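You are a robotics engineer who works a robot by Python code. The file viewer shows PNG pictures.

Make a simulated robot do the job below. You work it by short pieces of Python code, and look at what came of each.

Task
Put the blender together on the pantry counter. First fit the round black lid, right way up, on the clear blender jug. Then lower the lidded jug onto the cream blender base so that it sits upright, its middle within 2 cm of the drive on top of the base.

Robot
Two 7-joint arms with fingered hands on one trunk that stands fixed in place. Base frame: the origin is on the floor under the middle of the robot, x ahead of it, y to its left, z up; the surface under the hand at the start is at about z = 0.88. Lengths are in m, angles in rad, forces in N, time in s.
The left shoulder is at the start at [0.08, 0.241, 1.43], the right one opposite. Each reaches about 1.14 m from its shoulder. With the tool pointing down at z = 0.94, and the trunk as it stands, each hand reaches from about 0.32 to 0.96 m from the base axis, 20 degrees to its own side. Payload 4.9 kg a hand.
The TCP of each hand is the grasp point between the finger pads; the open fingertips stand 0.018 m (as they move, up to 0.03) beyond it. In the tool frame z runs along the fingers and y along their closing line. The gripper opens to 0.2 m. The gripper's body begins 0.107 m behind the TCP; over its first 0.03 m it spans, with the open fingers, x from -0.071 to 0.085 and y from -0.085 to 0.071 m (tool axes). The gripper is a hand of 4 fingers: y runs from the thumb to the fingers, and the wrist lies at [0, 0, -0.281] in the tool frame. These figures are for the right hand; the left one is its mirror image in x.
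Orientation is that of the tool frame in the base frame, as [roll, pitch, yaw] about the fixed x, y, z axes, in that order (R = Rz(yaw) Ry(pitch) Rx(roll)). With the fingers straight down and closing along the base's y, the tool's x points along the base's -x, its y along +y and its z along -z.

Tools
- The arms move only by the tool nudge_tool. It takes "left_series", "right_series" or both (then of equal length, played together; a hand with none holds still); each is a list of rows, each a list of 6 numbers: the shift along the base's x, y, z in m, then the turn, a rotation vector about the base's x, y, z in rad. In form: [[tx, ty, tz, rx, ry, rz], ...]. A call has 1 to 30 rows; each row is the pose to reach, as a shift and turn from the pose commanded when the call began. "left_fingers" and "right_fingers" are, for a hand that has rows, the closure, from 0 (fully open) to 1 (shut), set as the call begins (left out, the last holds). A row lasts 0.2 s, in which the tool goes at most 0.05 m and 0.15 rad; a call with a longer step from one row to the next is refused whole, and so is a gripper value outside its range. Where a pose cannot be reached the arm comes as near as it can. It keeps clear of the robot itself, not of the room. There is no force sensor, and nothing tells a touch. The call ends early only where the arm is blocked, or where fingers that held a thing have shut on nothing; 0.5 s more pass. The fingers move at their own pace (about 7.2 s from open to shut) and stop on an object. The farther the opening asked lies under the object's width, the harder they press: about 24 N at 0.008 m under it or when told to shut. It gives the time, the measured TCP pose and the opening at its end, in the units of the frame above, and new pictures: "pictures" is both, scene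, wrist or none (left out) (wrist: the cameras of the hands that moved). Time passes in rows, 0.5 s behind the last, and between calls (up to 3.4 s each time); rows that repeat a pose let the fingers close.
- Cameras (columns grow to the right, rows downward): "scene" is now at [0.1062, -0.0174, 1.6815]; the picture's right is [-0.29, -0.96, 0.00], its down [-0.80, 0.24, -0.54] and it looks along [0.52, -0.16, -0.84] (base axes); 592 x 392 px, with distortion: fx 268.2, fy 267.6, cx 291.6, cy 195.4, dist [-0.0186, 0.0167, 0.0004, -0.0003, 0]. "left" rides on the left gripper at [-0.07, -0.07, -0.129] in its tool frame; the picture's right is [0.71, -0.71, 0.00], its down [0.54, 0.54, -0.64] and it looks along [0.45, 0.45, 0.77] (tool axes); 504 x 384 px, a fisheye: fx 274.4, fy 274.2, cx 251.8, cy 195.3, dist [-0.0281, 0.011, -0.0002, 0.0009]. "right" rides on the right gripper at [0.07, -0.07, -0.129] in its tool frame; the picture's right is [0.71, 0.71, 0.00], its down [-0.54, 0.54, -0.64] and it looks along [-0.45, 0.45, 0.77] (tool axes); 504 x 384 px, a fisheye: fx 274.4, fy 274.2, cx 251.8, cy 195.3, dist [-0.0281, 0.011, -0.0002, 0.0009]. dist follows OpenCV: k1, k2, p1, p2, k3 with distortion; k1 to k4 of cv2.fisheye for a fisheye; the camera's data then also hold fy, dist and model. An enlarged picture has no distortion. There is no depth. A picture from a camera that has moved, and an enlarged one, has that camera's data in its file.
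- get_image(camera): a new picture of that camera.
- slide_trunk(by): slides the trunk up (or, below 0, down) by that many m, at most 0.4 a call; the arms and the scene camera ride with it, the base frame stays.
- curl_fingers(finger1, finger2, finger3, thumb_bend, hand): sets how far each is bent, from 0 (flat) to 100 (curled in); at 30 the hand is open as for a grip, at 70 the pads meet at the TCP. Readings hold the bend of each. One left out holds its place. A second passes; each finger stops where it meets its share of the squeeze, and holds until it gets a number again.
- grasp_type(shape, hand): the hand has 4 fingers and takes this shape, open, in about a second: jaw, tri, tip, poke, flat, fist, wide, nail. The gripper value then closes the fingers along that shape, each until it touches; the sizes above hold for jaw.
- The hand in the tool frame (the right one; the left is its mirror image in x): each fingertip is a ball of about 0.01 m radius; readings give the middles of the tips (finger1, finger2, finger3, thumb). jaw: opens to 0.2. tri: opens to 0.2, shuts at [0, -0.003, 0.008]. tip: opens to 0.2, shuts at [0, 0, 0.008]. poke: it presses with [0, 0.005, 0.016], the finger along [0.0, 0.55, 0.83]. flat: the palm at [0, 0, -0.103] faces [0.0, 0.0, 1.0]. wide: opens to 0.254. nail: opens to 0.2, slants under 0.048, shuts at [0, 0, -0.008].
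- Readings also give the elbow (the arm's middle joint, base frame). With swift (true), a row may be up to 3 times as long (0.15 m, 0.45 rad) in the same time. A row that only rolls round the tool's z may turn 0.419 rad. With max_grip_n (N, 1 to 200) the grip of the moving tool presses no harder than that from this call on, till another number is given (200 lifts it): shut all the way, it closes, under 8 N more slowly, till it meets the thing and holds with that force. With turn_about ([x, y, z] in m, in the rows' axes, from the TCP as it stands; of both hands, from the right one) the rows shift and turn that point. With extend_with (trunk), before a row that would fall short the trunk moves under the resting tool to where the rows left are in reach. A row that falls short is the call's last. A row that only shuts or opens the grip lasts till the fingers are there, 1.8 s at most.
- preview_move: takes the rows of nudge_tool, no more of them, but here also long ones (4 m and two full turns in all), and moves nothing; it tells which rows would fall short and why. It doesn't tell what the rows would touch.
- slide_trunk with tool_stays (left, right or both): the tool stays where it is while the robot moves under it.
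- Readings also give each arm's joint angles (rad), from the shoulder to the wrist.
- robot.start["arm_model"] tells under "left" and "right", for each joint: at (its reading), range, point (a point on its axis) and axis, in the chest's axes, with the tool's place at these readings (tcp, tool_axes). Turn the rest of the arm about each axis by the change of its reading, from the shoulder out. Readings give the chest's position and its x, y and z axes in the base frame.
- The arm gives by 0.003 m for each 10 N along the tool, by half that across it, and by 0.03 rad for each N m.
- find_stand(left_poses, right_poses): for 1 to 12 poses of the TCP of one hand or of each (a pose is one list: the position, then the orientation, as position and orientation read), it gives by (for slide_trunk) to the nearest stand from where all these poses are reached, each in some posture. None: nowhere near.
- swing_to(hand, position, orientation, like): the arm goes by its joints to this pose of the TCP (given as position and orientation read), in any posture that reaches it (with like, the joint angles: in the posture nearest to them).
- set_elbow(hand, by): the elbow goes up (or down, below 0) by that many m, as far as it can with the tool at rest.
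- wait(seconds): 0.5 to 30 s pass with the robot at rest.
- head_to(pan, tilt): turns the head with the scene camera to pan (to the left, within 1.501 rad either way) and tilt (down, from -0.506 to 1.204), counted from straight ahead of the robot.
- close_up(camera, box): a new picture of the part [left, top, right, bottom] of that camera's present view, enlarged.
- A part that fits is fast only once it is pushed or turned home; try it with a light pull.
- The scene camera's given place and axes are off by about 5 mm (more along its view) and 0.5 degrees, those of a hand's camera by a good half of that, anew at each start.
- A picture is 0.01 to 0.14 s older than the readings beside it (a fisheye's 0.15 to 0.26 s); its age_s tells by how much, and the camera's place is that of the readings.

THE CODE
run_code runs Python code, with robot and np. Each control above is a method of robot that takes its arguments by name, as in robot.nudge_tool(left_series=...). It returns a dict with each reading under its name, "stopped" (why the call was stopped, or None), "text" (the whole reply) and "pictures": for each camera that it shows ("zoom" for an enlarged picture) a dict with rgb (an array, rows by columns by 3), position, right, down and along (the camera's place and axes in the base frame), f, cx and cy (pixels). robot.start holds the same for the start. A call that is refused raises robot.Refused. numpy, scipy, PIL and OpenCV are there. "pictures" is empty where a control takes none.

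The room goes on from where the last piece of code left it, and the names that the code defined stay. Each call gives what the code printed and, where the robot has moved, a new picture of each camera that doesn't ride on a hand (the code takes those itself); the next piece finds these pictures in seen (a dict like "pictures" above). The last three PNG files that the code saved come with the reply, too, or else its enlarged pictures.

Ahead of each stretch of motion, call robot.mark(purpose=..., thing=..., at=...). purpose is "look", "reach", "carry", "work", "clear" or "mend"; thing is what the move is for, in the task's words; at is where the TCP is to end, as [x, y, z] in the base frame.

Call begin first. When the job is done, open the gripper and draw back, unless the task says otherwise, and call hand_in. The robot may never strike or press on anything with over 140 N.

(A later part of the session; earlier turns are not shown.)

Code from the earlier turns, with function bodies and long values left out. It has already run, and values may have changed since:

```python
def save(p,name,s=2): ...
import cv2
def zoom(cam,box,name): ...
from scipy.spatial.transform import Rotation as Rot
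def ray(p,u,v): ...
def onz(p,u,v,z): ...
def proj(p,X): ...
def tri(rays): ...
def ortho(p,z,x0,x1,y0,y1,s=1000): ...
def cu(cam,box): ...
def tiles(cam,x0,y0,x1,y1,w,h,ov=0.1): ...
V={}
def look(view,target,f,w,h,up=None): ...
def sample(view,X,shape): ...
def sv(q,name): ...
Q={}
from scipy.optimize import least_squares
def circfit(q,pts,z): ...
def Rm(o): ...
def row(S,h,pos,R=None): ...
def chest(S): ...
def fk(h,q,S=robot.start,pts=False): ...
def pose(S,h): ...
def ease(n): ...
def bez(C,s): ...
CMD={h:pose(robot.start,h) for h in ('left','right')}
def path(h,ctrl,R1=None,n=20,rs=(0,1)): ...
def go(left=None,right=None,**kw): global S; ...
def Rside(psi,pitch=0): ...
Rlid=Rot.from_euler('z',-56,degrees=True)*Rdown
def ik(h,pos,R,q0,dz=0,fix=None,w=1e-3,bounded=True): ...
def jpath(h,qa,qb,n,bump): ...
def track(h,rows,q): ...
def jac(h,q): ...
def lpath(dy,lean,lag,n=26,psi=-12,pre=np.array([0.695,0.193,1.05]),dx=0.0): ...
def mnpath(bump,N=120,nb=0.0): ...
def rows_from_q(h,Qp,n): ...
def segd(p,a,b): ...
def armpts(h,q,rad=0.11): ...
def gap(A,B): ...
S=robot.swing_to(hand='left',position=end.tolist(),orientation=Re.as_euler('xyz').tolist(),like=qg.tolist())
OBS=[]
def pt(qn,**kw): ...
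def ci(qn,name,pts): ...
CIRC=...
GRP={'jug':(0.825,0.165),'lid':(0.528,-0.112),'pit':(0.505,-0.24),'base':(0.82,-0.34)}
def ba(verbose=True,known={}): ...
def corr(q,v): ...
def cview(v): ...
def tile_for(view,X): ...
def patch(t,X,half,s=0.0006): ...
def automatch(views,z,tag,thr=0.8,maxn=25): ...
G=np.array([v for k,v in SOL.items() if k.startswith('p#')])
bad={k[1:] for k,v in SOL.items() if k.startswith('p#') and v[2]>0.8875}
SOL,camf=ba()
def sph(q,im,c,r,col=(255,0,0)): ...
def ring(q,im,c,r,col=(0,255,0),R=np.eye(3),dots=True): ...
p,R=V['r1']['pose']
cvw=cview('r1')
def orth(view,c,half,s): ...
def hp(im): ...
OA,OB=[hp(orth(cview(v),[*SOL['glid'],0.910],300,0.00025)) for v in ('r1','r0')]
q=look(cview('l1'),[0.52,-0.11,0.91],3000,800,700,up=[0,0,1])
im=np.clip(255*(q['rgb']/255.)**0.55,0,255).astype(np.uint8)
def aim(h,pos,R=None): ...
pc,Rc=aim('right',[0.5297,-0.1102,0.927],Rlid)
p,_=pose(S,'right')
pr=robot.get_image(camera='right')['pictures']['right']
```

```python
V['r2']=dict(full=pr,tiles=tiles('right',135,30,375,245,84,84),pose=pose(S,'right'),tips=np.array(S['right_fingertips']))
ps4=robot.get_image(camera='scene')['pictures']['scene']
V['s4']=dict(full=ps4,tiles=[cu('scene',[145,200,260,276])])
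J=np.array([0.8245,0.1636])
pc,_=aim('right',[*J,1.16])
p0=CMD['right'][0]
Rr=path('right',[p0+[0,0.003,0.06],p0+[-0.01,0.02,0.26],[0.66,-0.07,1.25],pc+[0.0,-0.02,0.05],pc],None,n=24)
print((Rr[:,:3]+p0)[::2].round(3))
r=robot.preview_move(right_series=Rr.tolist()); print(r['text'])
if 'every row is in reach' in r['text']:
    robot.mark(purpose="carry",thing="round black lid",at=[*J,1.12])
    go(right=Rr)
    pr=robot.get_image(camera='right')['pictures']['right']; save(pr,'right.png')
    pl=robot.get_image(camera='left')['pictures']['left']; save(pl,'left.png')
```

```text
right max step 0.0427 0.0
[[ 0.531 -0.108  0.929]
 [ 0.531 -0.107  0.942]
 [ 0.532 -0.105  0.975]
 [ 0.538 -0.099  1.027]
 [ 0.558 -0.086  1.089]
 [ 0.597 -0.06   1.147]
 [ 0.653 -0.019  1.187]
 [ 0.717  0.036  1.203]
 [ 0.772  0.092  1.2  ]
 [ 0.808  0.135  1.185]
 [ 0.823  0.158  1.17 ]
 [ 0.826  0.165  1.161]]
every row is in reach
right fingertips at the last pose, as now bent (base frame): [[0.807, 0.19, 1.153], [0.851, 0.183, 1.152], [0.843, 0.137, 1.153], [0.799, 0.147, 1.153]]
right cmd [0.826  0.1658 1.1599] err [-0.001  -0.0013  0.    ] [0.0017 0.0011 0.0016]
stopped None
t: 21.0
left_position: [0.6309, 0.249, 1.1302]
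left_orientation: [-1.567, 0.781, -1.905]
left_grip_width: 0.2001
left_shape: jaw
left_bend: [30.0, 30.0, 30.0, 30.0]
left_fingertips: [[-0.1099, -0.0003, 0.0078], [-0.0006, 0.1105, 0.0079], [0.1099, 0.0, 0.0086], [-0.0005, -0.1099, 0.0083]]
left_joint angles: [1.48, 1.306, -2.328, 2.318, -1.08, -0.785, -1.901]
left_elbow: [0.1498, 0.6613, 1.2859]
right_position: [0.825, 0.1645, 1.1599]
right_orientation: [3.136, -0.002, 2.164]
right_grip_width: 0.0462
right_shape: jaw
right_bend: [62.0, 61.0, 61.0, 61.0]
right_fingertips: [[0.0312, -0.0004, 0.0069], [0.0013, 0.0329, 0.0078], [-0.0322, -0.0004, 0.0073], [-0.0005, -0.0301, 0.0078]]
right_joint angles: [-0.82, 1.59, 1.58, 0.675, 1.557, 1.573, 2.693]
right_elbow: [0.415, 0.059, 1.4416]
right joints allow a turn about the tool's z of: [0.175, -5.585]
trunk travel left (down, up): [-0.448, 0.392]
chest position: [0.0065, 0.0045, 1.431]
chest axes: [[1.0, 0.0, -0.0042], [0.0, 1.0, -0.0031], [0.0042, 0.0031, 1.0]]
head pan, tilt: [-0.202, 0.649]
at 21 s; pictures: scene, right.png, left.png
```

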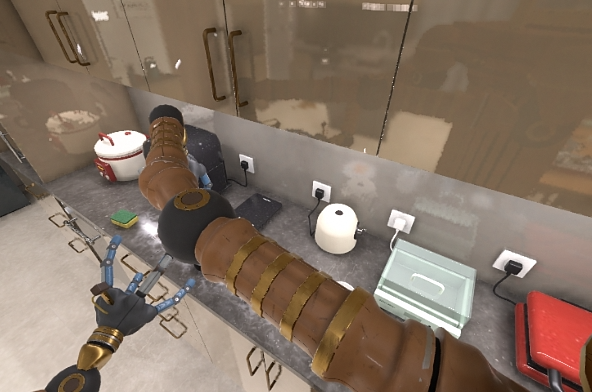

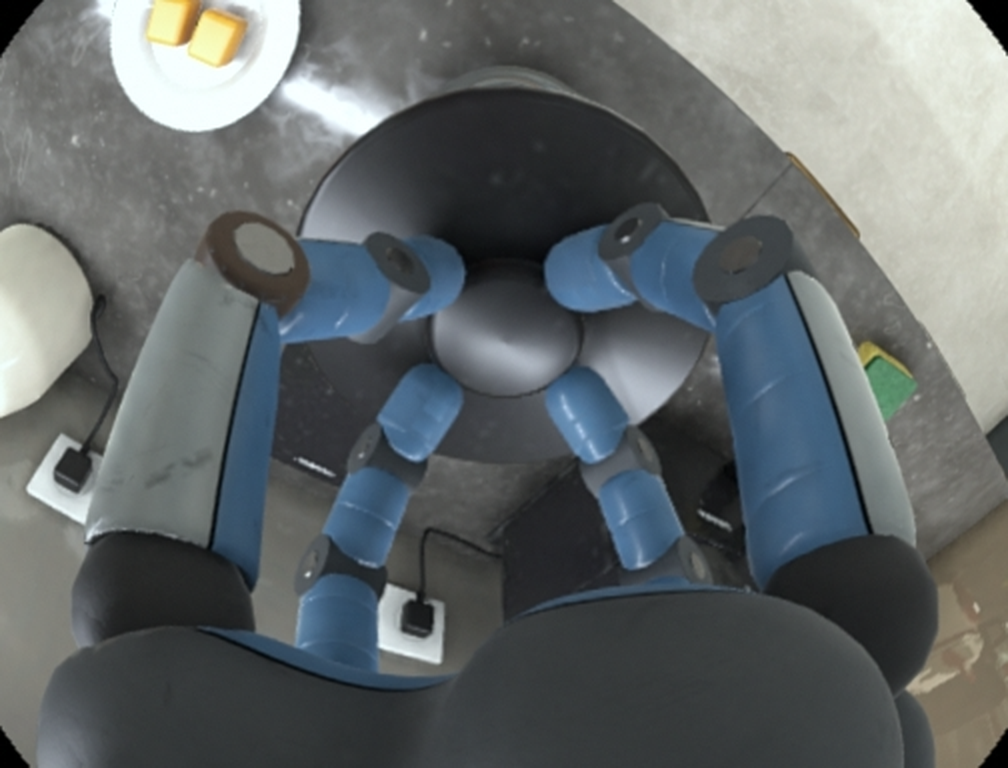

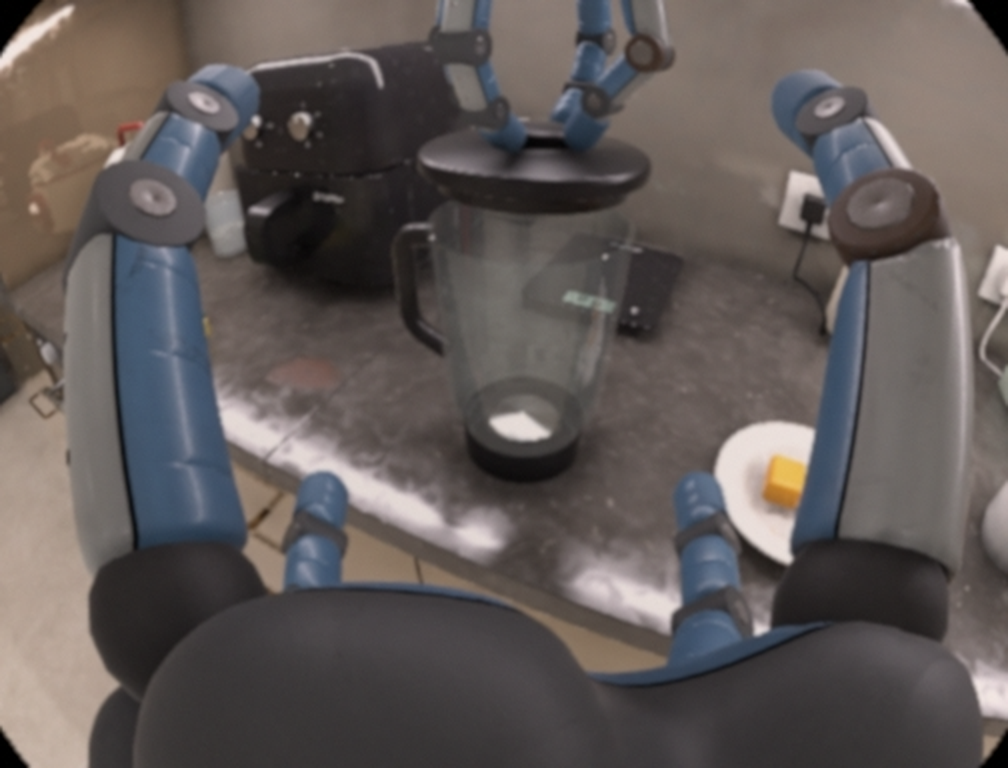

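```python
V['r3']=dict(full=pr,tiles=tiles('right',135,10,375,245,84,84)+tiles('right',0,30,150,230,84,84),pose=pose(S,'right'))
V['l2']=dict(full=pl,tiles=[cu('left',[195,30,340,175]),cu('left',[215,160,305,250]),cu('left',[270,100,354,184])],pose=pose(S,'left'))
def gam(q,g=0.65): return np.clip(255*(q['rgb']/255.)**g,0,255).astype(np.uint8)
Q['lid_r3']=look(V['r3'],[0.81,0.165,1.14],1050,1000,900); sv(gam(Q['lid_r3']),'a')
Q['lid_l2']=look(V['l2'],[0.825,0.164,1.04],1250,800,1150,up=[0,0,1]); sv(gam(Q['lid_l2']),'b')
Q['jug_s4']=look(V['s4'],[0.825,0.164,0.99],2600,700,800,up=[0,0,1]); sv(Q['jug_s4'],'c')
```

```text
at 21 s; pictures: a.png, b.png, c.png
```

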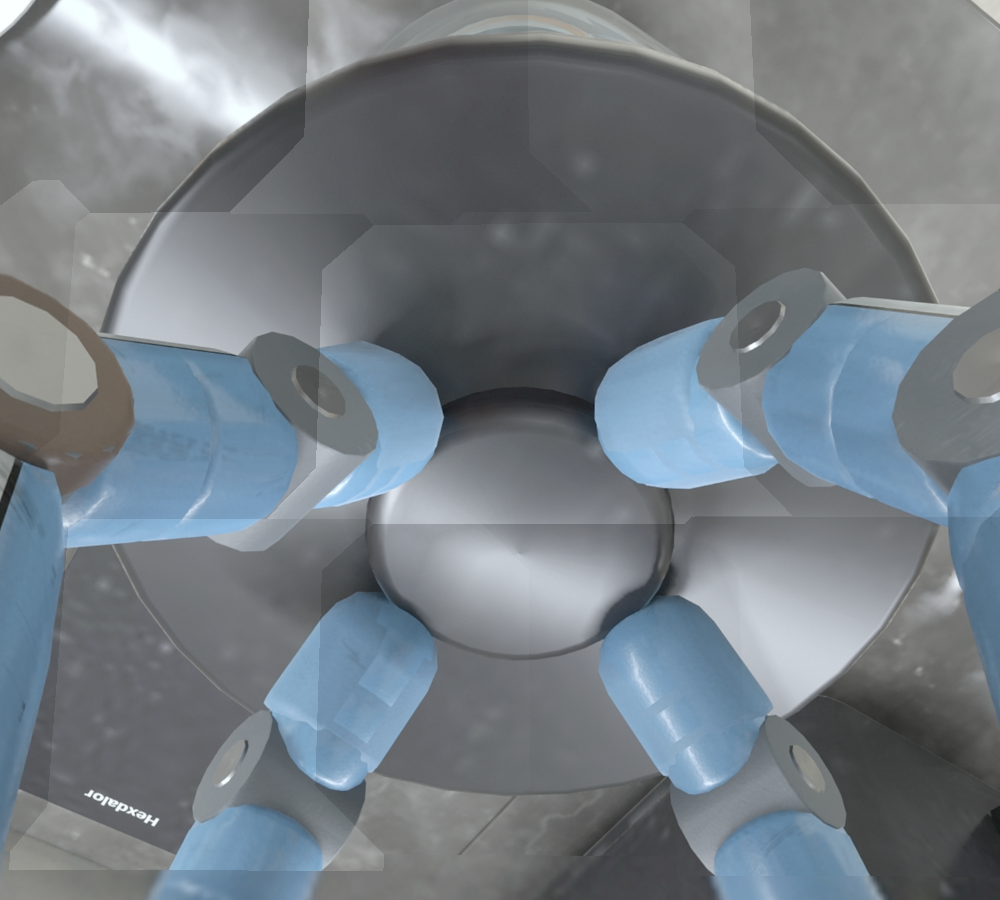

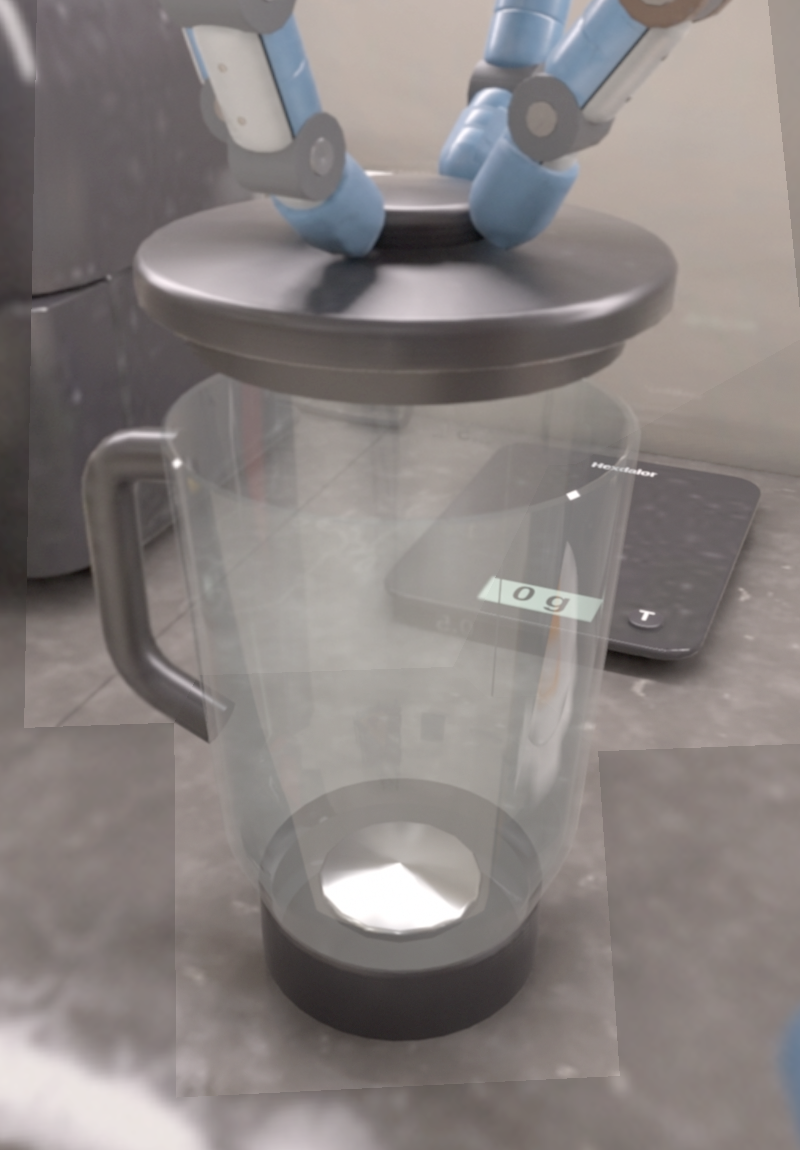

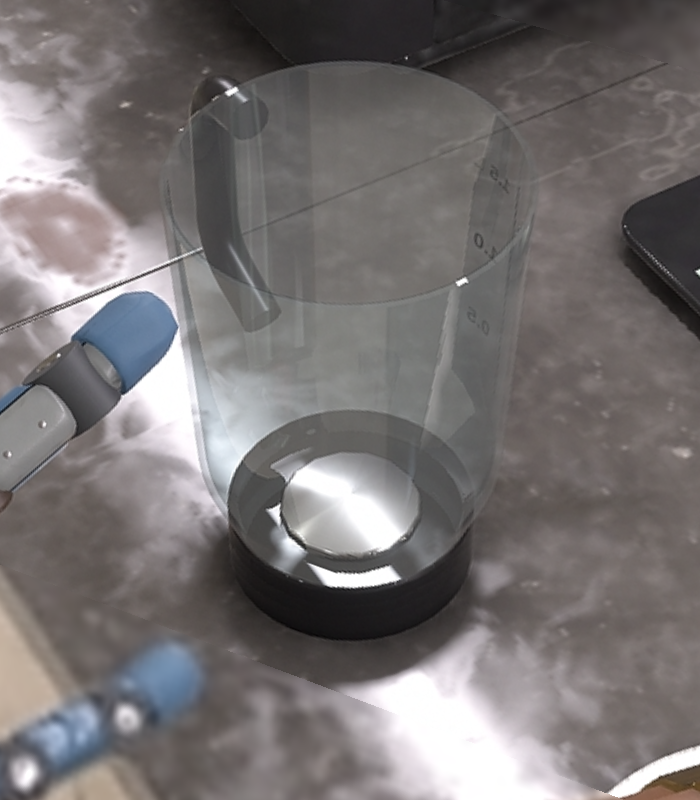

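```python
import inspect
GRP['held']=(0.825,0.165); CIRC.update({'held.edge':(1.14,0.0723),'held.knob':(1.153,0.0247),'held.low':(1.13,0.072),'held.plug':(1.117,0.064)})
ci('lid_r3','held.edge',[(104,331),(150,218),(243,123),(367,61),(520,34),(660,52),(790,113),(895,220),(935,300),(113,550),(165,645),(250,712),(440,790),(525,795),(660,777),(790,712),(880,630),(935,530)])
ci('lid_r3','held.knob',[(366,530),(520,660),(675,530),(380,590),(660,588),(440,640),(600,640)])
pt('lid_r3',Hex=(122,808))
ci('lid_l2','held.edge',[(134,265),(150,237),(200,210),(260,198),(570,205),(630,221),(665,245),(678,272),(405,328)])
ci('lid_l2','held.low',[(140,302),(180,335),(280,361),(405,369),(530,364),(625,341),(672,305)])
ci('lid_l2','held.plug',[(197,355),(225,376),(300,396),(405,403),(510,397),(585,379),(618,357)])
ci('lid_l2','jug.rim',[(163,428),(176,465),(280,508),(400,521),(500,514),(574,497),(641,440),(620,398),(586,380),(220,375),(180,398)])
ci('lid_l2','jug.bot',[(268,965),(305,1013),(400,1039),(495,1013),(531,967)])
ci('lid_l2','jug.col',[(259,875),(400,973),(542,877),(400,778)])
pt('lid_l2',apex=(400,864),T=(646,616),zero=(524,593),Hex=(624,470))
ci('jug_s4','jug.rim',[(160,183),(231,90),(350,61),(480,97),(539,185),(463,284),(350,306),(250,290)])
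ci('jug_s4','jug.col',[(227,503),(350,410),(474,503),(350,592)])
ci('jug_s4','jug.bot',[(232,570),(270,617),(350,639),(430,617),(470,565)])
pt('jug_s4',apex=(350,495))
def extra(x,idx):
    g=lambda k:x[idx[k]]; d=V['r3']['pose'][0]-V['r2']['pose'][0]
    return np.r_[(g('gheld')-g('glid')-d[:2])/0.0012,(g('kheld.edge')-g('klid.edge')-[d[2],0])/[0.001,0.0002],(g('kheld.knob')-g('klid.knob')-[d[2],0])/[0.001,0.0002],(g('kheld.low')[1]-g('kheld.edge')[1])/0.0005]
def ba(verbose=True,extra=None):
    views=sorted({o[0].split('_')[-1] for o in OBS}); cams=sorted({v[0] for v in views})
    pts=sorted({o[2] for o in OBS if o[1]=='pt'}); idx={}; x0=[]
    def add(k,v): idx[k]=slice(len(x0),len(x0)+len(v)); x0.extend(v)
    for c in cams: add('c'+c,[0]*6)
    for v in views: add('v'+v,[0]*6)
    RY=[np.array([ray(Q[o[0]],*uv)[1] for uv in o[3]]) for o in OBS]
    for p in pts: add('p'+p,tri([ray(Q[o[0]],*o[3][0]) for o in OBS if o[1]=='pt' and o[2]==p])[0])
    for g in GRP: add('g'+g,GRP[g])
    for c in CIRC: add('k'+c,CIRC[c])
    x0=np.array(x0,float)
    for k in idx:
        if k in SOL: x0[idx[k]]=SOL[k]
    def cam(x,v):
        p=V[v]['full']; B=np.stack([p['right'],p['down'],p['along']],1); e=x[idx['c'+v[0]]]+(x[idx['v'+v]] if 'v'+v in idx else 0)
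        return p['position']+B@e[:3],Rot.from_rotvec(B@e[3:]).as_matrix()
    def f(x,rep=False):
        C={v:cam(x,v) for v in views}; E=[]
        for o,ry in zip(OBS,RY):
            c,R=C[o[0].split('_')[-1]]; d=ry@R.T
            if o[1]=='pt':
                w=x[idx['p'+o[2]]]-c; e=(w/np.linalg.norm(w)-d[0])/0.001
            else:
                g=x[idx['g'+o[2].split('.')[0]]]; z,r=x[idx['k'+o[2]]]
                t=(z-c[2])/d[:,2]; X=c+d*t[:,None]; u=X[:,:2]-g; rr=np.linalg.norm(u,axis=1); u=np.c_[u/rr[:,None],np.zeros(len(u))]
                tg=np.cross([0,0,1],u); nn=np.cross(tg,d); nn/=np.linalg.norm(nn,axis=1)[:,None]
                e=(rr-r)*np.abs((nn*u).sum(1))/t/0.0015
            if rep and np.abs(e).max()>2.5: print('  res',o[0],o[2],e.round(1))
            E.append(e)
        for c in cams: E.append(x[idx['c'+c]]/(np.array([.004,.004,.007,.007,.007,.007])*(1 if c=='s' else 0.55)))
        for v in views: E.append(x[idx['v'+v]]/np.array([.0005]*3+[.0015]*3))
        if extra: E.append(extra(x,idx))
        E.append((x-x0)*0.1)
        return np.concatenate(E)
    r=least_squares(f,x0,loss='soft_l1',f_scale=2,x_scale=0.001,max_nfev=25); x=r.x; sd=np.sqrt(np.diag(np.linalg.inv(r.jac.T@r.jac)))
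    f(x,True)
    if verbose:
        for k,s in idx.items():
            if k[0] in 'cgk': print(k,x[s],'+-',sd[s])
    return {k:x[s] for k,s in idx.items()},(lambda v:cam(x,v))
SOL,camf=ba(extra=extra)
print('offset lid-jug',SOL['gheld']-SOL['gjug'])
Q['base_r3']=look(V['r3'],[0.824,-0.35,0.97],1800,700,700,up=[0,0,1]); sv(Q['base_r3'],'a')
# jug profile from the side
q=look(cview('l1'),[*SOL['gjug'],0.98],1400,900,950,up=[0,0,1]); im=gam(q)
for z,r in ((0.9156,0.051),(0.935,0.060),(0.96,0.062),(1.02,0.066),(1.0887,0.0693)): ring(q,im,[*SOL['gjug'],z],r)
sv(im,'b')
print('handle',tri([ray(corr(Q['jug_l1'],'l1'),183,200),ray(corr(Q['jug_r0'],'r0'),441,128)]))
```

```text
res lid_l1 lid.edge [-1.  -0.4  0.5 -0.4 -0.1 -0.9 -2.7]
  res lid_r3 held.edge [-4.2 -0.3  0.4 -0.1  1.   1.5  0.9 -0.8 -1.5 -0.2  3.3 -0.7  0.9  0.1
  1.3 -0.7 -0.2 -1.1]
cl [-0.0023  0.0047  0.0004  0.0008 -0.0007 -0.0031] +- [0.0013 0.0021 0.0019 0.0019 0.0022 0.0018]
cr [-0.0008  0.0046  0.0007  0.0038 -0.0019 -0.0007] +- [0.0011 0.0019 0.002  0.0019 0.0019 0.0021]
cs [-0.003   0.0001 -0.0074 -0.0134  0.0097  0.0042] +- [0.0022 0.0026 0.0024 0.0024 0.0024 0.0021]
gjug [0.8266 0.1641] +- [0.0014 0.0011]
glid [ 0.5309 -0.1108] +- [0.0012 0.001 ]
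gpit [ 0.5067 -0.2414] +- [0.0012 0.0011]
gbase [ 0.8258 -0.3513] +- [0.0035 0.0018]
gheld [0.8244 0.164 ] +- [0.0013 0.001 ]
kjug.bot [0.8809 0.0516] +- [0.0029 0.0005]
kjug.col [0.9121 0.0512] +- [0.0028 0.0003]
kjug.rim [1.0866 0.0695] +- [0.0026 0.0002]
klid.edge [0.9055 0.0729] +- [0.0026 0.0002]
klid.knob [0.9187 0.0247] +- [0.0026 0.0001]
kpit.rim [1.0109 0.0481] +- [0.003  0.0003]
kbase.drive [1.0306 0.0153] +- [0.0046 0.0005]
kbase.top [1.0283 0.0602] +- [0.0043 0.001 ]
klid.low [0.892  0.0723] +- [0.0048 0.0013]
kbase.bot [0.8863 0.085 ] +- [0.0133 0.0094]
kheld.edge [1.1377 0.073 ] +- [0.0025 0.0003]
kheld.knob [1.1522 0.0247] +- [0.0025 0.0002]
kheld.low [1.1284 0.0732] +- [0.0025 0.0004]
kheld.plug [1.1159 0.0622] +- [0.0026 0.0009]
offset lid-jug [-0.0022 -0.0002]
handle (array([0.9025, 0.2391, 1.0527]), [np.float64(0.00015203982891419772), np.float64(0.00015203982891411554)])
at 21 s; pictures: a.png, b.png
```

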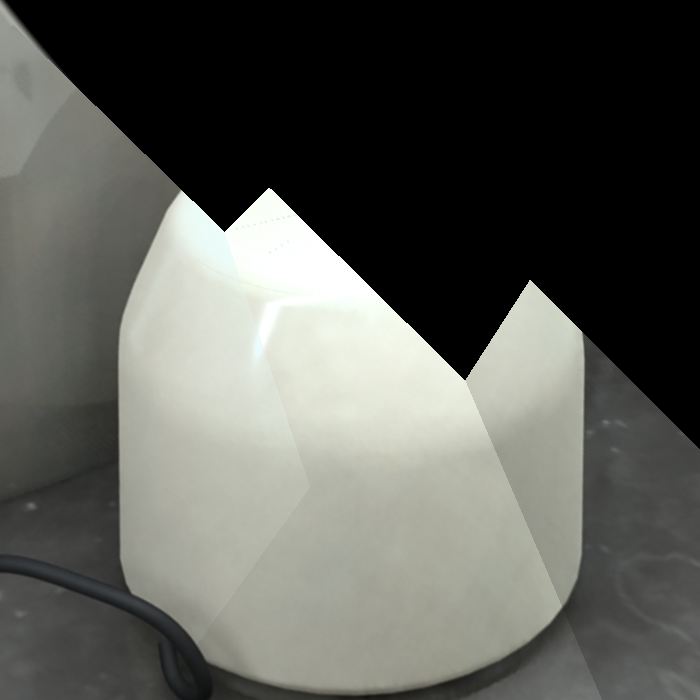

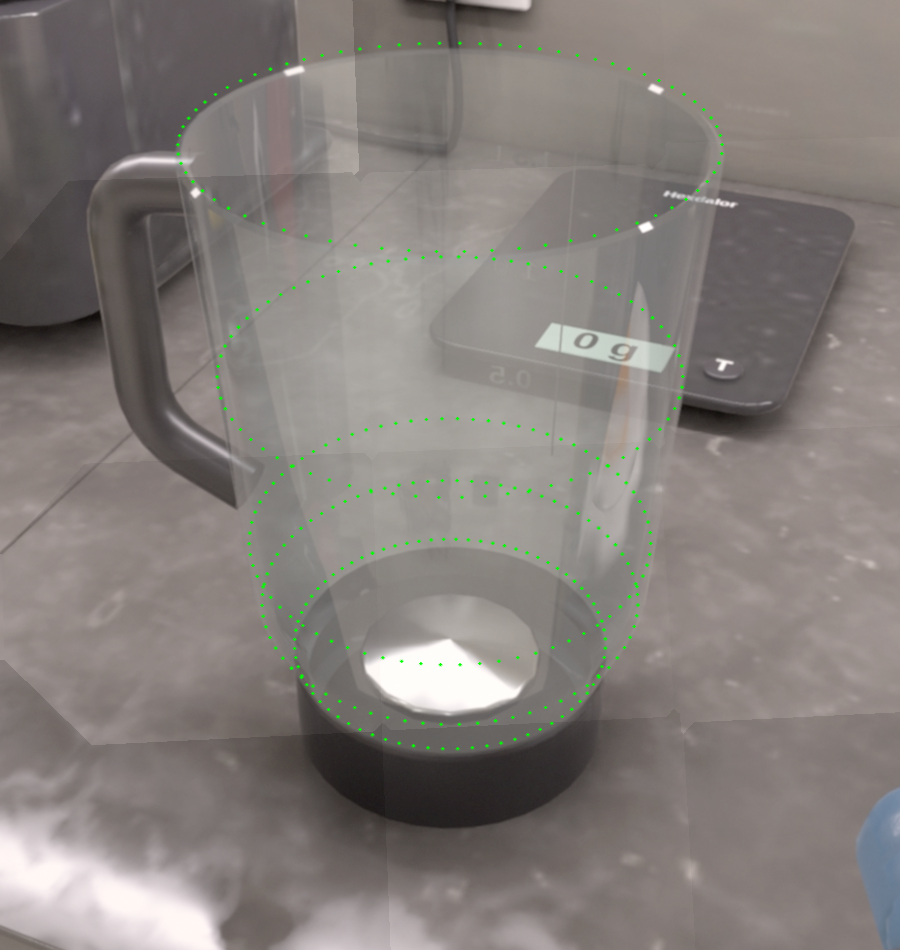

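```python
robot.mark(purpose="work",thing="round black lid on the blender jug",at=[0.827,0.1646,1.112])
dz=[-0.006,-0.014,-0.022,-0.028,-0.033,-0.037,-0.041,-0.044,-0.047,-0.050]
dx=[0.001]+[0.002]*9
go(right=np.array([[a,0.0001,b,0,0,0] for a,b in zip(dx,dz)]))
def lview(name):
    pl=robot.get_image(camera='left')['pictures']['left']
    V[name]=dict(full=pl,tiles=[cu('left',[195,30,340,175]),cu('left',[215,160,305,250])],pose=pose(S,'left'))
    return look(cview(name),[0.825,0.164,1.04],1250,800,1150,up=[0,0,1])
q=lview('l3'); im=gam(q); ring(q,im,[*SOL['gjug'],1.0866],0.073); ring(q,im,[*SOL['gjug'],0.8809],0.0516); sv(im,'a')
pr=robot.get_image(camera='right')['pictures']['right']; save(pr,'right.png')
```

```text
right cmd [0.828  0.1659 1.1099] err [-0.0014 -0.0008  0.0079] [ 0.0011 -0.0017  0.0026]
stopped None
t: 23.5
left_position: [0.63, 0.2503, 1.1297]
left_orientation: [-1.567, 0.782, -1.905]
left_grip_width: 0.2001
left_shape: jaw
left_bend: [30.0, 30.0, 30.0, 30.0]
left_fingertips: [[-0.1099, -0.0003, 0.0078], [-0.0006, 0.1105, 0.0079], [0.1099, 0.0, 0.0086], [-0.0005, -0.1099, 0.0083]]
left_joint angles: [1.478, 1.304, -2.328, 2.314, -1.08, -0.785, -1.897]
left_elbow: [0.1498, 0.6613, 1.2859]
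right_position: [0.8266, 0.1651, 1.1178]
right_orientation: [3.134, 0.0, 2.165]
right_grip_width: 0.047
right_shape: jaw
right_bend: [62.0, 61.0, 61.0, 61.0]
right_fingertips: [[0.0312, -0.0004, 0.0069], [0.0011, 0.0326, 0.0073], [-0.0322, -0.0004, 0.0073], [-0.0005, -0.0301, 0.0078]]
right_joint angles: [-0.801, 1.541, 1.595, 0.637, 1.573, 1.524, 2.712]
right_elbow: [0.4223, 0.0516, 1.4174]
right joints allow a turn about the tool's z of: [0.175, -5.76]
trunk travel left (down, up): [-0.448, 0.392]
chest position: [0.0029, 0.0039, 1.4325]
chest axes: [[1.0, 0.0001, -0.0026], [-0.0001, 1.0, -0.0029], [0.0026, 0.0029, 1.0]]
head pan, tilt: [-0.202, 0.649]
at 23 s; pictures: scene, a.png, right.png
```

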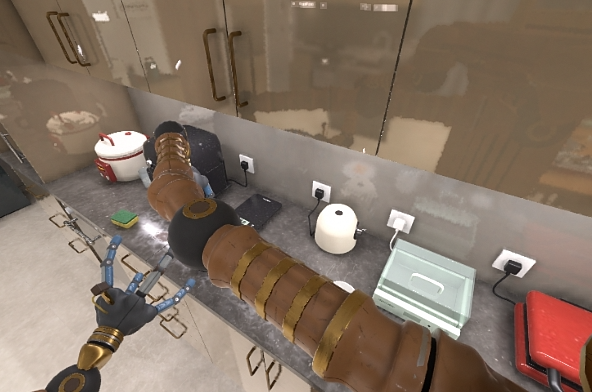

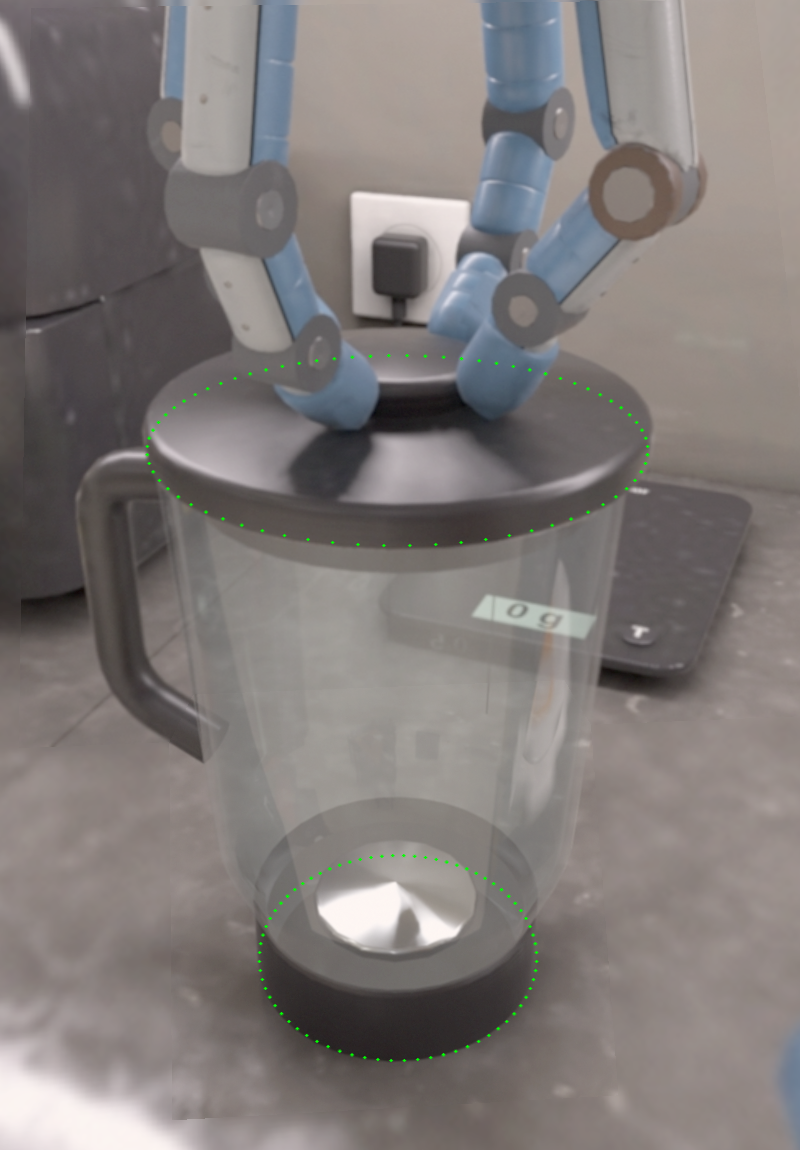

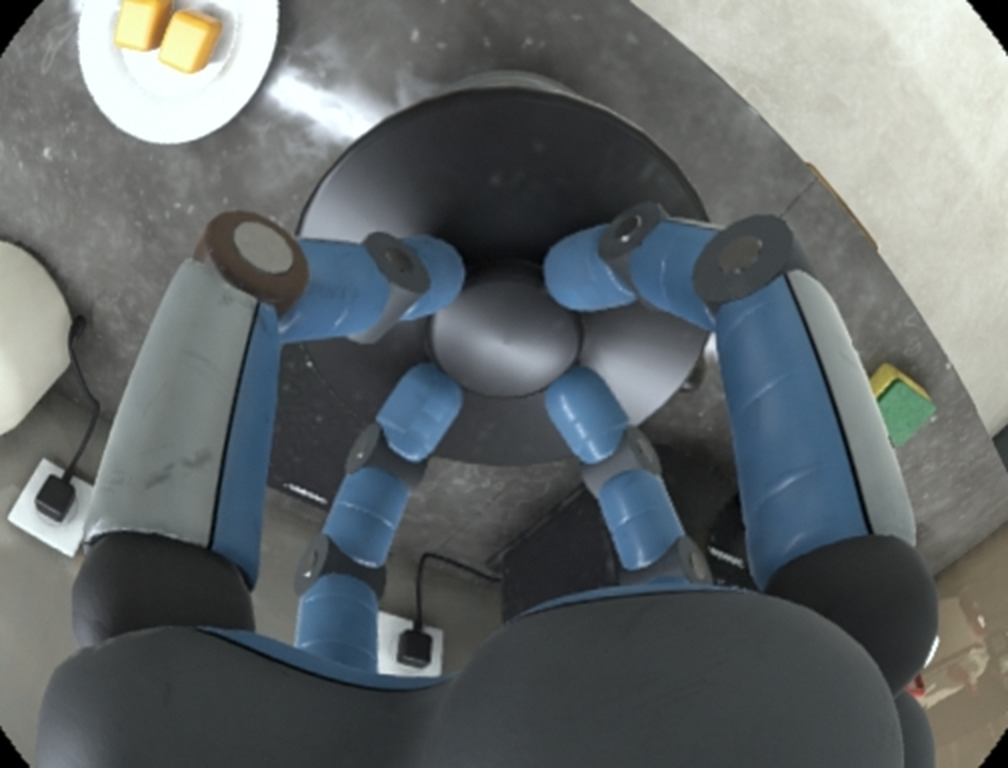

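```python
J=np.array([0.8262,0.1641]); PSI=-12; hd=np.array([np.cos(np.radians(PSI)),np.sin(np.radians(PSI)),0])
robot.mark(purpose="reach",thing="clear blender jug",at=[*J,0.989])
S=robot.grasp_type(shape='wide',hand='left'); print(S['left_bend'],S['left_fingertips'],S['left_grip_width'])
pc,Rc=aim('left',[*J,1.004],Rside(PSI))
L=path('left',[pc-0.17*hd+[0,0,0.02],pc-0.10*hd,pc-0.05*hd,pc],Rc,n=14,rs=(0,0.6))
r=robot.preview_move(left_series=L.tolist()+[list(L[-1]+[0,0,-0.015,0,0,0])]); print(r['text'])
if 'every row is in reach' in r['text'] and S['left_grip_width']>0.23:
    go(left=L,left_fingers=0.0)
pl=robot.get_image(camera='left')['pictures']['left']; save(pl,'left.png')
pr=robot.get_image(camera='right')['pictures']['right']; save(pr,'right.png')
```

```text
[11.0, 11.0, 11.0, 0.0] [[-0.1374, -0.0003, -0.0095], [0.0006, 0.1365, -0.0084], [0.1368, -0.0002, -0.009], [0.0002, -0.138, -0.012]] 0.2507
left max step 0.0293 0.023
every row is in reach
left fingertips at the last pose, as now bent (base frame): [[0.837, 0.261, 1.087], [0.837, 0.261, 0.893], [0.797, 0.071, 0.892], [0.795, 0.07, 1.086]]
left cmd [0.8261 0.1639 1.0042] err [ 0.0006 -0.     -0.0006] [-0.0052  0.0036  0.0011]
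stopped None
t: 27.7
left_position: [0.8267, 0.1639, 1.0036]
left_orientation: [-1.578, 0.783, -1.779]
left_grip_width: 0.2535
left_shape: wide
left_bend: [11.0, 11.0, 11.0, 0.0]
left_fingertips: [[-0.1374, -0.0003, -0.0095], [-0.0006, 0.1383, -0.009], [0.1381, 0.0007, -0.0091], [-0.0001, -0.1373, -0.0122]]
left_joint angles: [0.993, 0.962, -2.054, 1.7, -1.005, -0.819, -1.93]
left_elbow: [0.3074, 0.5161, 1.1591]
right_position: [0.8268, 0.165, 1.1177]
right_orientation: [3.134, -0.001, 2.165]
right_grip_width: 0.0474
right_shape: jaw
right_bend: [62.0, 61.0, 61.0, 61.0]
right_fingertips: [[0.0312, -0.0004, 0.0069], [0.0011, 0.0326, 0.0073], [-0.032, -0.0017, 0.0072], [-0.0005, -0.0301, 0.0078]]
right_joint angles: [-0.805, 1.543, 1.595, 0.642, 1.573, 1.524, 2.71]
right_elbow: [0.4185, 0.0515, 1.4153]
left joints allow a turn about the tool's z of: [1.571, -6.283]
trunk travel left (down, up): [-0.448, 0.392]
chest position: [0.0044, 0.0033, 1.4313]
chest axes: [[1.0, 0.0, -0.0035], [0.0, 1.0, -0.0023], [0.0035, 0.0023, 1.0]]
head pan, tilt: [-0.202, 0.649]
at 28 s; pictures: scene, left.png, right.png
```

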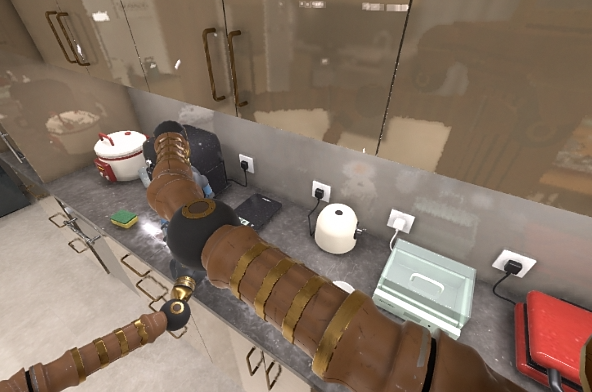

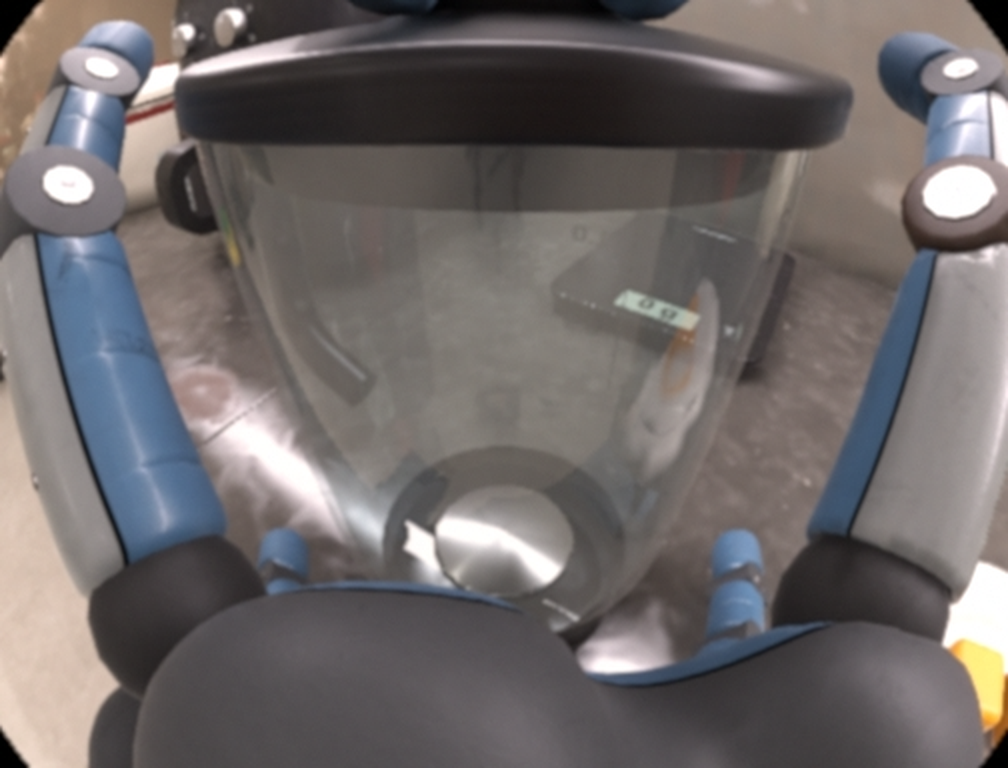

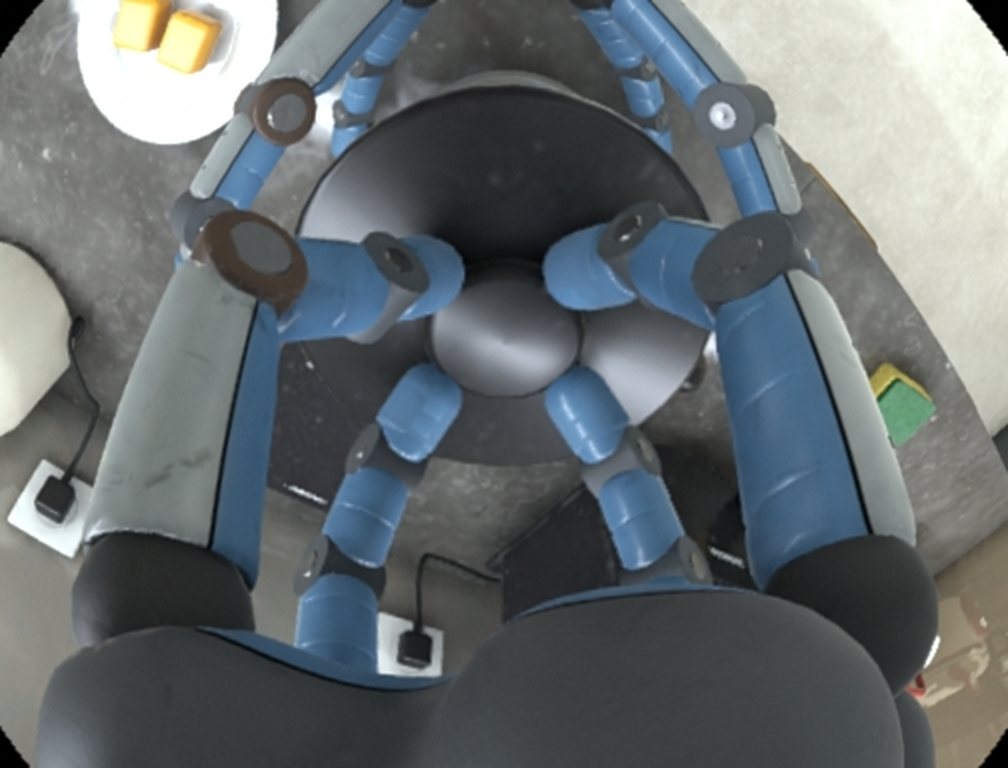

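```python
go(left=np.array([[0,0,z,0,0,0] for z in (-0.003,-0.008,-0.012,-0.015)]),left_fingers=0.13)
if not S['stopped']:
    go(left=np.zeros((2,6)),left_fingers=1.0)
pl=robot.get_image(camera='left')['pictures']['left']; save(pl,'left.png')
pr=robot.get_image(camera='right')['pictures']['right']; save(pr,'right.png')
```

```text
left cmd [0.8261 0.1639 0.9892] err [-0.0004 -0.0004 -0.0001] [-0.0052  0.0036  0.0001]
stopped None
t: 29.0
left_position: [0.8257, 0.1635, 0.9891]
left_orientation: [-1.578, 0.783, -1.78]
left_grip_width: 0.2245
left_shape: wide
left_bend: [27.0, 27.0, 27.0, 22.0]
left_fingertips: [[-0.1146, -0.0004, 0.0033], [-0.0001, 0.1149, 0.0037], [0.1145, 0.0, 0.0036], [-0.0004, -0.1184, 0.0022]]
left_joint angles: [0.988, 0.944, -2.061, 1.665, -1.042, -0.813, -1.897]
left_elbow: [0.3047, 0.5151, 1.1532]
right_position: [0.8267, 0.1651, 1.1177]
right_orientation: [3.134, -0.001, 2.165]
right_grip_width: 0.0475
right_shape: jaw
right_bend: [62.0, 61.0, 61.0, 61.0]
right_fingertips: [[0.0312, -0.0004, 0.0069], [0.0011, 0.0326, 0.0073], [-0.032, -0.0017, 0.0072], [0.0, -0.031, 0.0068]]
right_joint angles: [-0.805, 1.543, 1.595, 0.642, 1.573, 1.524, 2.71]
right_elbow: [0.4185, 0.0515, 1.4153]
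left joints allow a turn about the tool's z of: [1.571, -6.283]
trunk travel left (down, up): [-0.448, 0.392]
chest position: [0.0045, 0.0033, 1.4313]
chest axes: [[1.0, 0.0, -0.0035], [0.0, 1.0, -0.0023], [0.0035, 0.0023, 1.0]]
head pan, tilt: [-0.202, 0.649]
left cmd [0.8261 0.1639 0.9892] err [-0.0005 -0.0033 -0.0026] [0.0007 0.0023 0.0011]
stopped None
t: 32.9
left_position: [0.8256, 0.1606, 0.9866]
left_orientation: [-1.578, 0.789, -1.779]
left_grip_width: 0.1712
left_shape: wide
left_bend: [31.0, 38.0, 41.0, 35.0]
left_fingertips: [[-0.1067, 0.0051, 0.0073], [-0.002, 0.0906, 0.0082], [0.0815, -0.0008, 0.0075], [-0.0003, -0.0974, 0.0096]]
left_joint angles: [0.986, 0.941, -2.063, 1.663, -1.042, -0.819, -1.902]
left_elbow: [0.304, 0.5118, 1.1526]
right_position: [0.827, 0.1654, 1.1177]
right_orientation: [3.134, -0.001, 2.165]
right_grip_width: 0.0475
right_shape: jaw
right_bend: [62.0, 61.0, 61.0, 61.0]
right_fingertips: [[0.0311, -0.0024, 0.0067], [0.0016, 0.0327, 0.0067], [-0.032, -0.0017, 0.0072], [0.0, -0.031, 0.0068]]
right_joint angles: [-0.806, 1.543, 1.595, 0.644, 1.573, 1.524, 2.71]
right_elbow: [0.4169, 0.053, 1.4172]
left joints allow a turn about the tool's z of: [1.571, -6.283]
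trunk travel left (down, up): [-0.448, 0.392]
chest position: [0.0049, 0.0028, 1.431]
chest axes: [[1.0, -0.0001, -0.004], [0.0001, 1.0, -0.0022], [0.004, 0.0022, 1.0]]
head pan, tilt: [-0.202, 0.649]
at 33 s; pictures: scene, left.png, right.png
```

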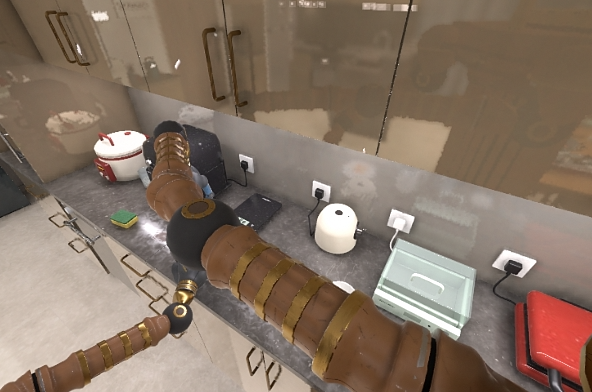

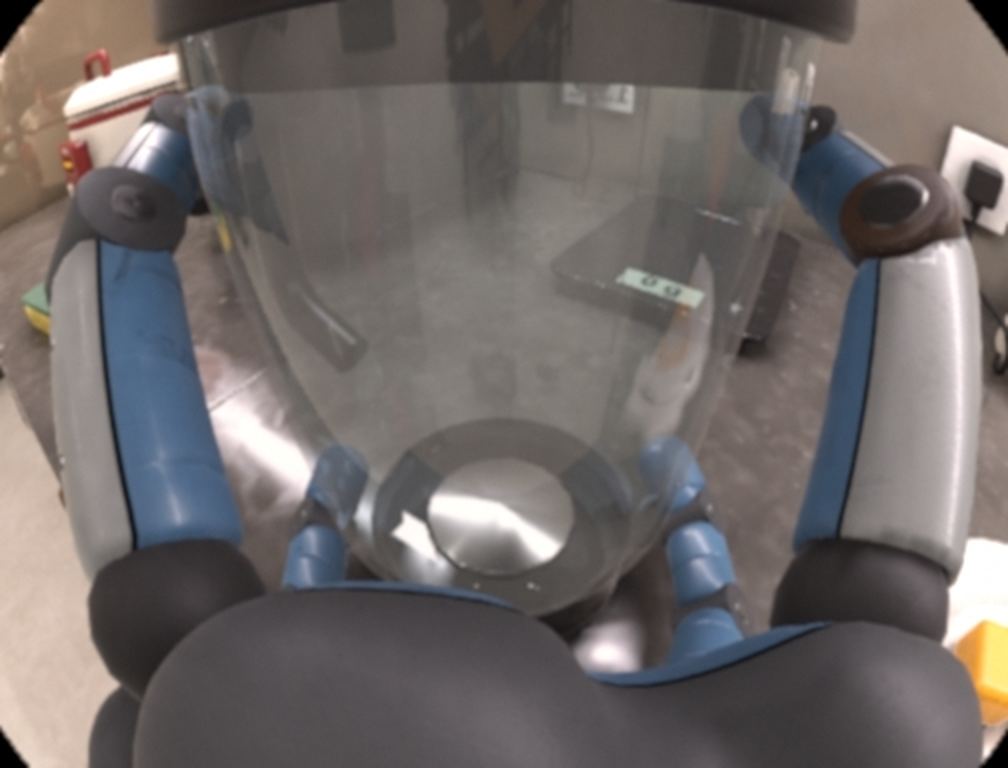

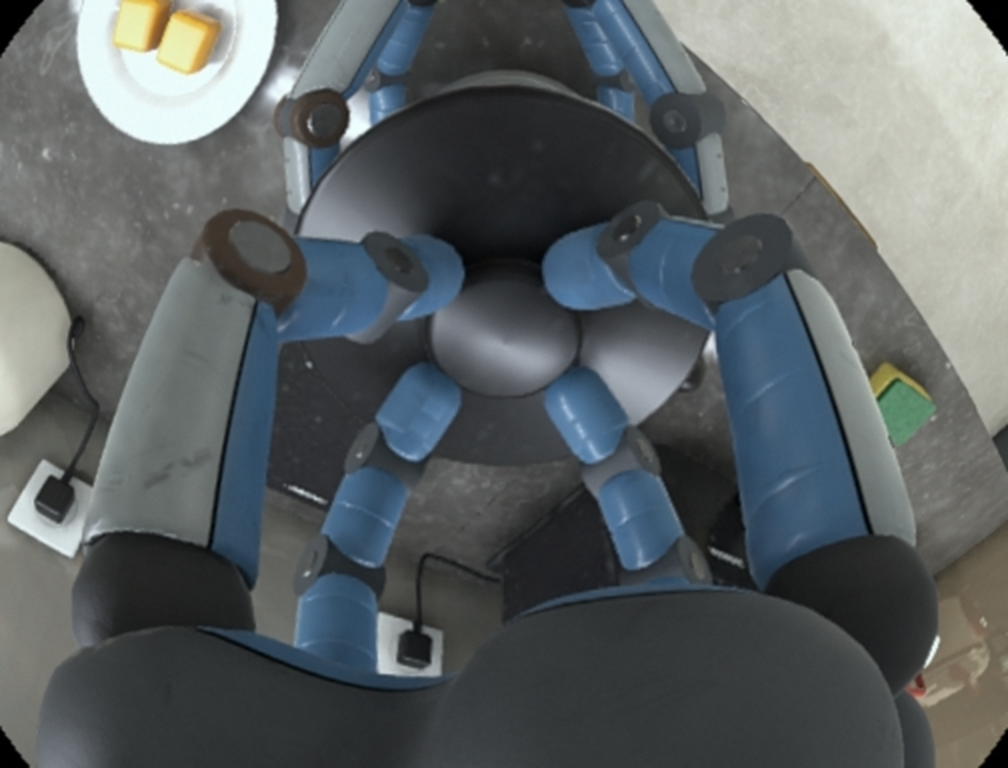

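```python
V['l4']=dict(full=pl,tiles=tiles('left',70,0,440,320,110,110),pose=pose(S,'left'))
A0=cu('left',[60,0,260,130]); B0=cu('left',[250,0,450,130]); C0=cu('right',[170,30,340,200]); pl0=pl
robot.mark(purpose="work",thing="round black lid on the blender jug",at=[0.827,0.165,1.121])
s=np.array([0.3,0.6,0.85,1,1])
go(left=np.outer(s,[0,-0.003,-0.0025,0,0,0]),right=np.array([[0,0,z,0,0,0] for z in (0.003,0.006,0.008,0.010,0.0112)]))
pl=robot.get_image(camera='left')['pictures']['left']
A1=cu('left',[60,0,260,130]); B1=cu('left',[250,0,450,130]); C1=cu('right',[170,30,340,200])
sv(np.vstack([np.hstack([A0['rgb'],A1['rgb']]),np.hstack([B0['rgb'],B1['rgb']])]),'a'); sv(np.hstack([C0['rgb'],C1['rgb']]),'b'); sv(np.hstack([pl0['rgb'],pl['rgb']]),'c')
```

```text
left cmd [0.8261 0.1609 0.9867] err [-0.0027 -0.     -0.001 ] [-0.006   0.0045  0.0008]
right cmd [0.828  0.1659 1.1211] err [-0.0027 -0.0014 -0.001 ] [-0.0006  0.0008  0.0016]
stopped None
t: 34.4
left_position: [0.8234, 0.1609, 0.9857]
left_orientation: [-1.579, 0.782, -1.78]
left_grip_width: 0.1712
left_shape: wide
left_bend: [31.0, 38.0, 42.0, 35.0]
left_fingertips: [[-0.1083, 0.0044, 0.0075], [-0.0029, 0.0916, 0.0089], [0.0809, 0.0004, 0.0096], [-0.0003, -0.0974, 0.0096]]
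left_joint angles: [0.986, 0.939, -2.063, 1.665, -1.042, -0.82, -1.901]
left_elbow: [0.3034, 0.5129, 1.1518]
right_position: [0.8253, 0.1645, 1.1201]
right_orientation: [3.137, 0.0, 2.164]
right_grip_width: 0.0469
right_shape: jaw
right_bend: [62.0, 61.0, 61.0, 61.0]
right_fingertips: [[0.0311, -0.0024, 0.0067], [-0.0006, 0.0326, 0.0074], [-0.0333, -0.0017, 0.0069], [0.0, -0.031, 0.0068]]
right_joint angles: [-0.815, 1.548, 1.595, 0.66, 1.571, 1.529, 2.702]
right_elbow: [0.4165, 0.0584, 1.4189]
left joints allow a turn about the tool's z of: [1.571, -6.283]
right joints allow a turn about the tool's z of: [0.175, -5.76]
trunk travel left (down, up): [-0.448, 0.392]
chest position: [0.0069, 0.0036, 1.4299]
chest axes: [[1.0, 0.0, -0.0049], [-0.0001, 1.0, -0.0026], [0.0049, 0.0026, 1.0]]
head pan, tilt: [-0.202, 0.649]
at 34 s; pictures: scene, a.png, b.png, c.png
```

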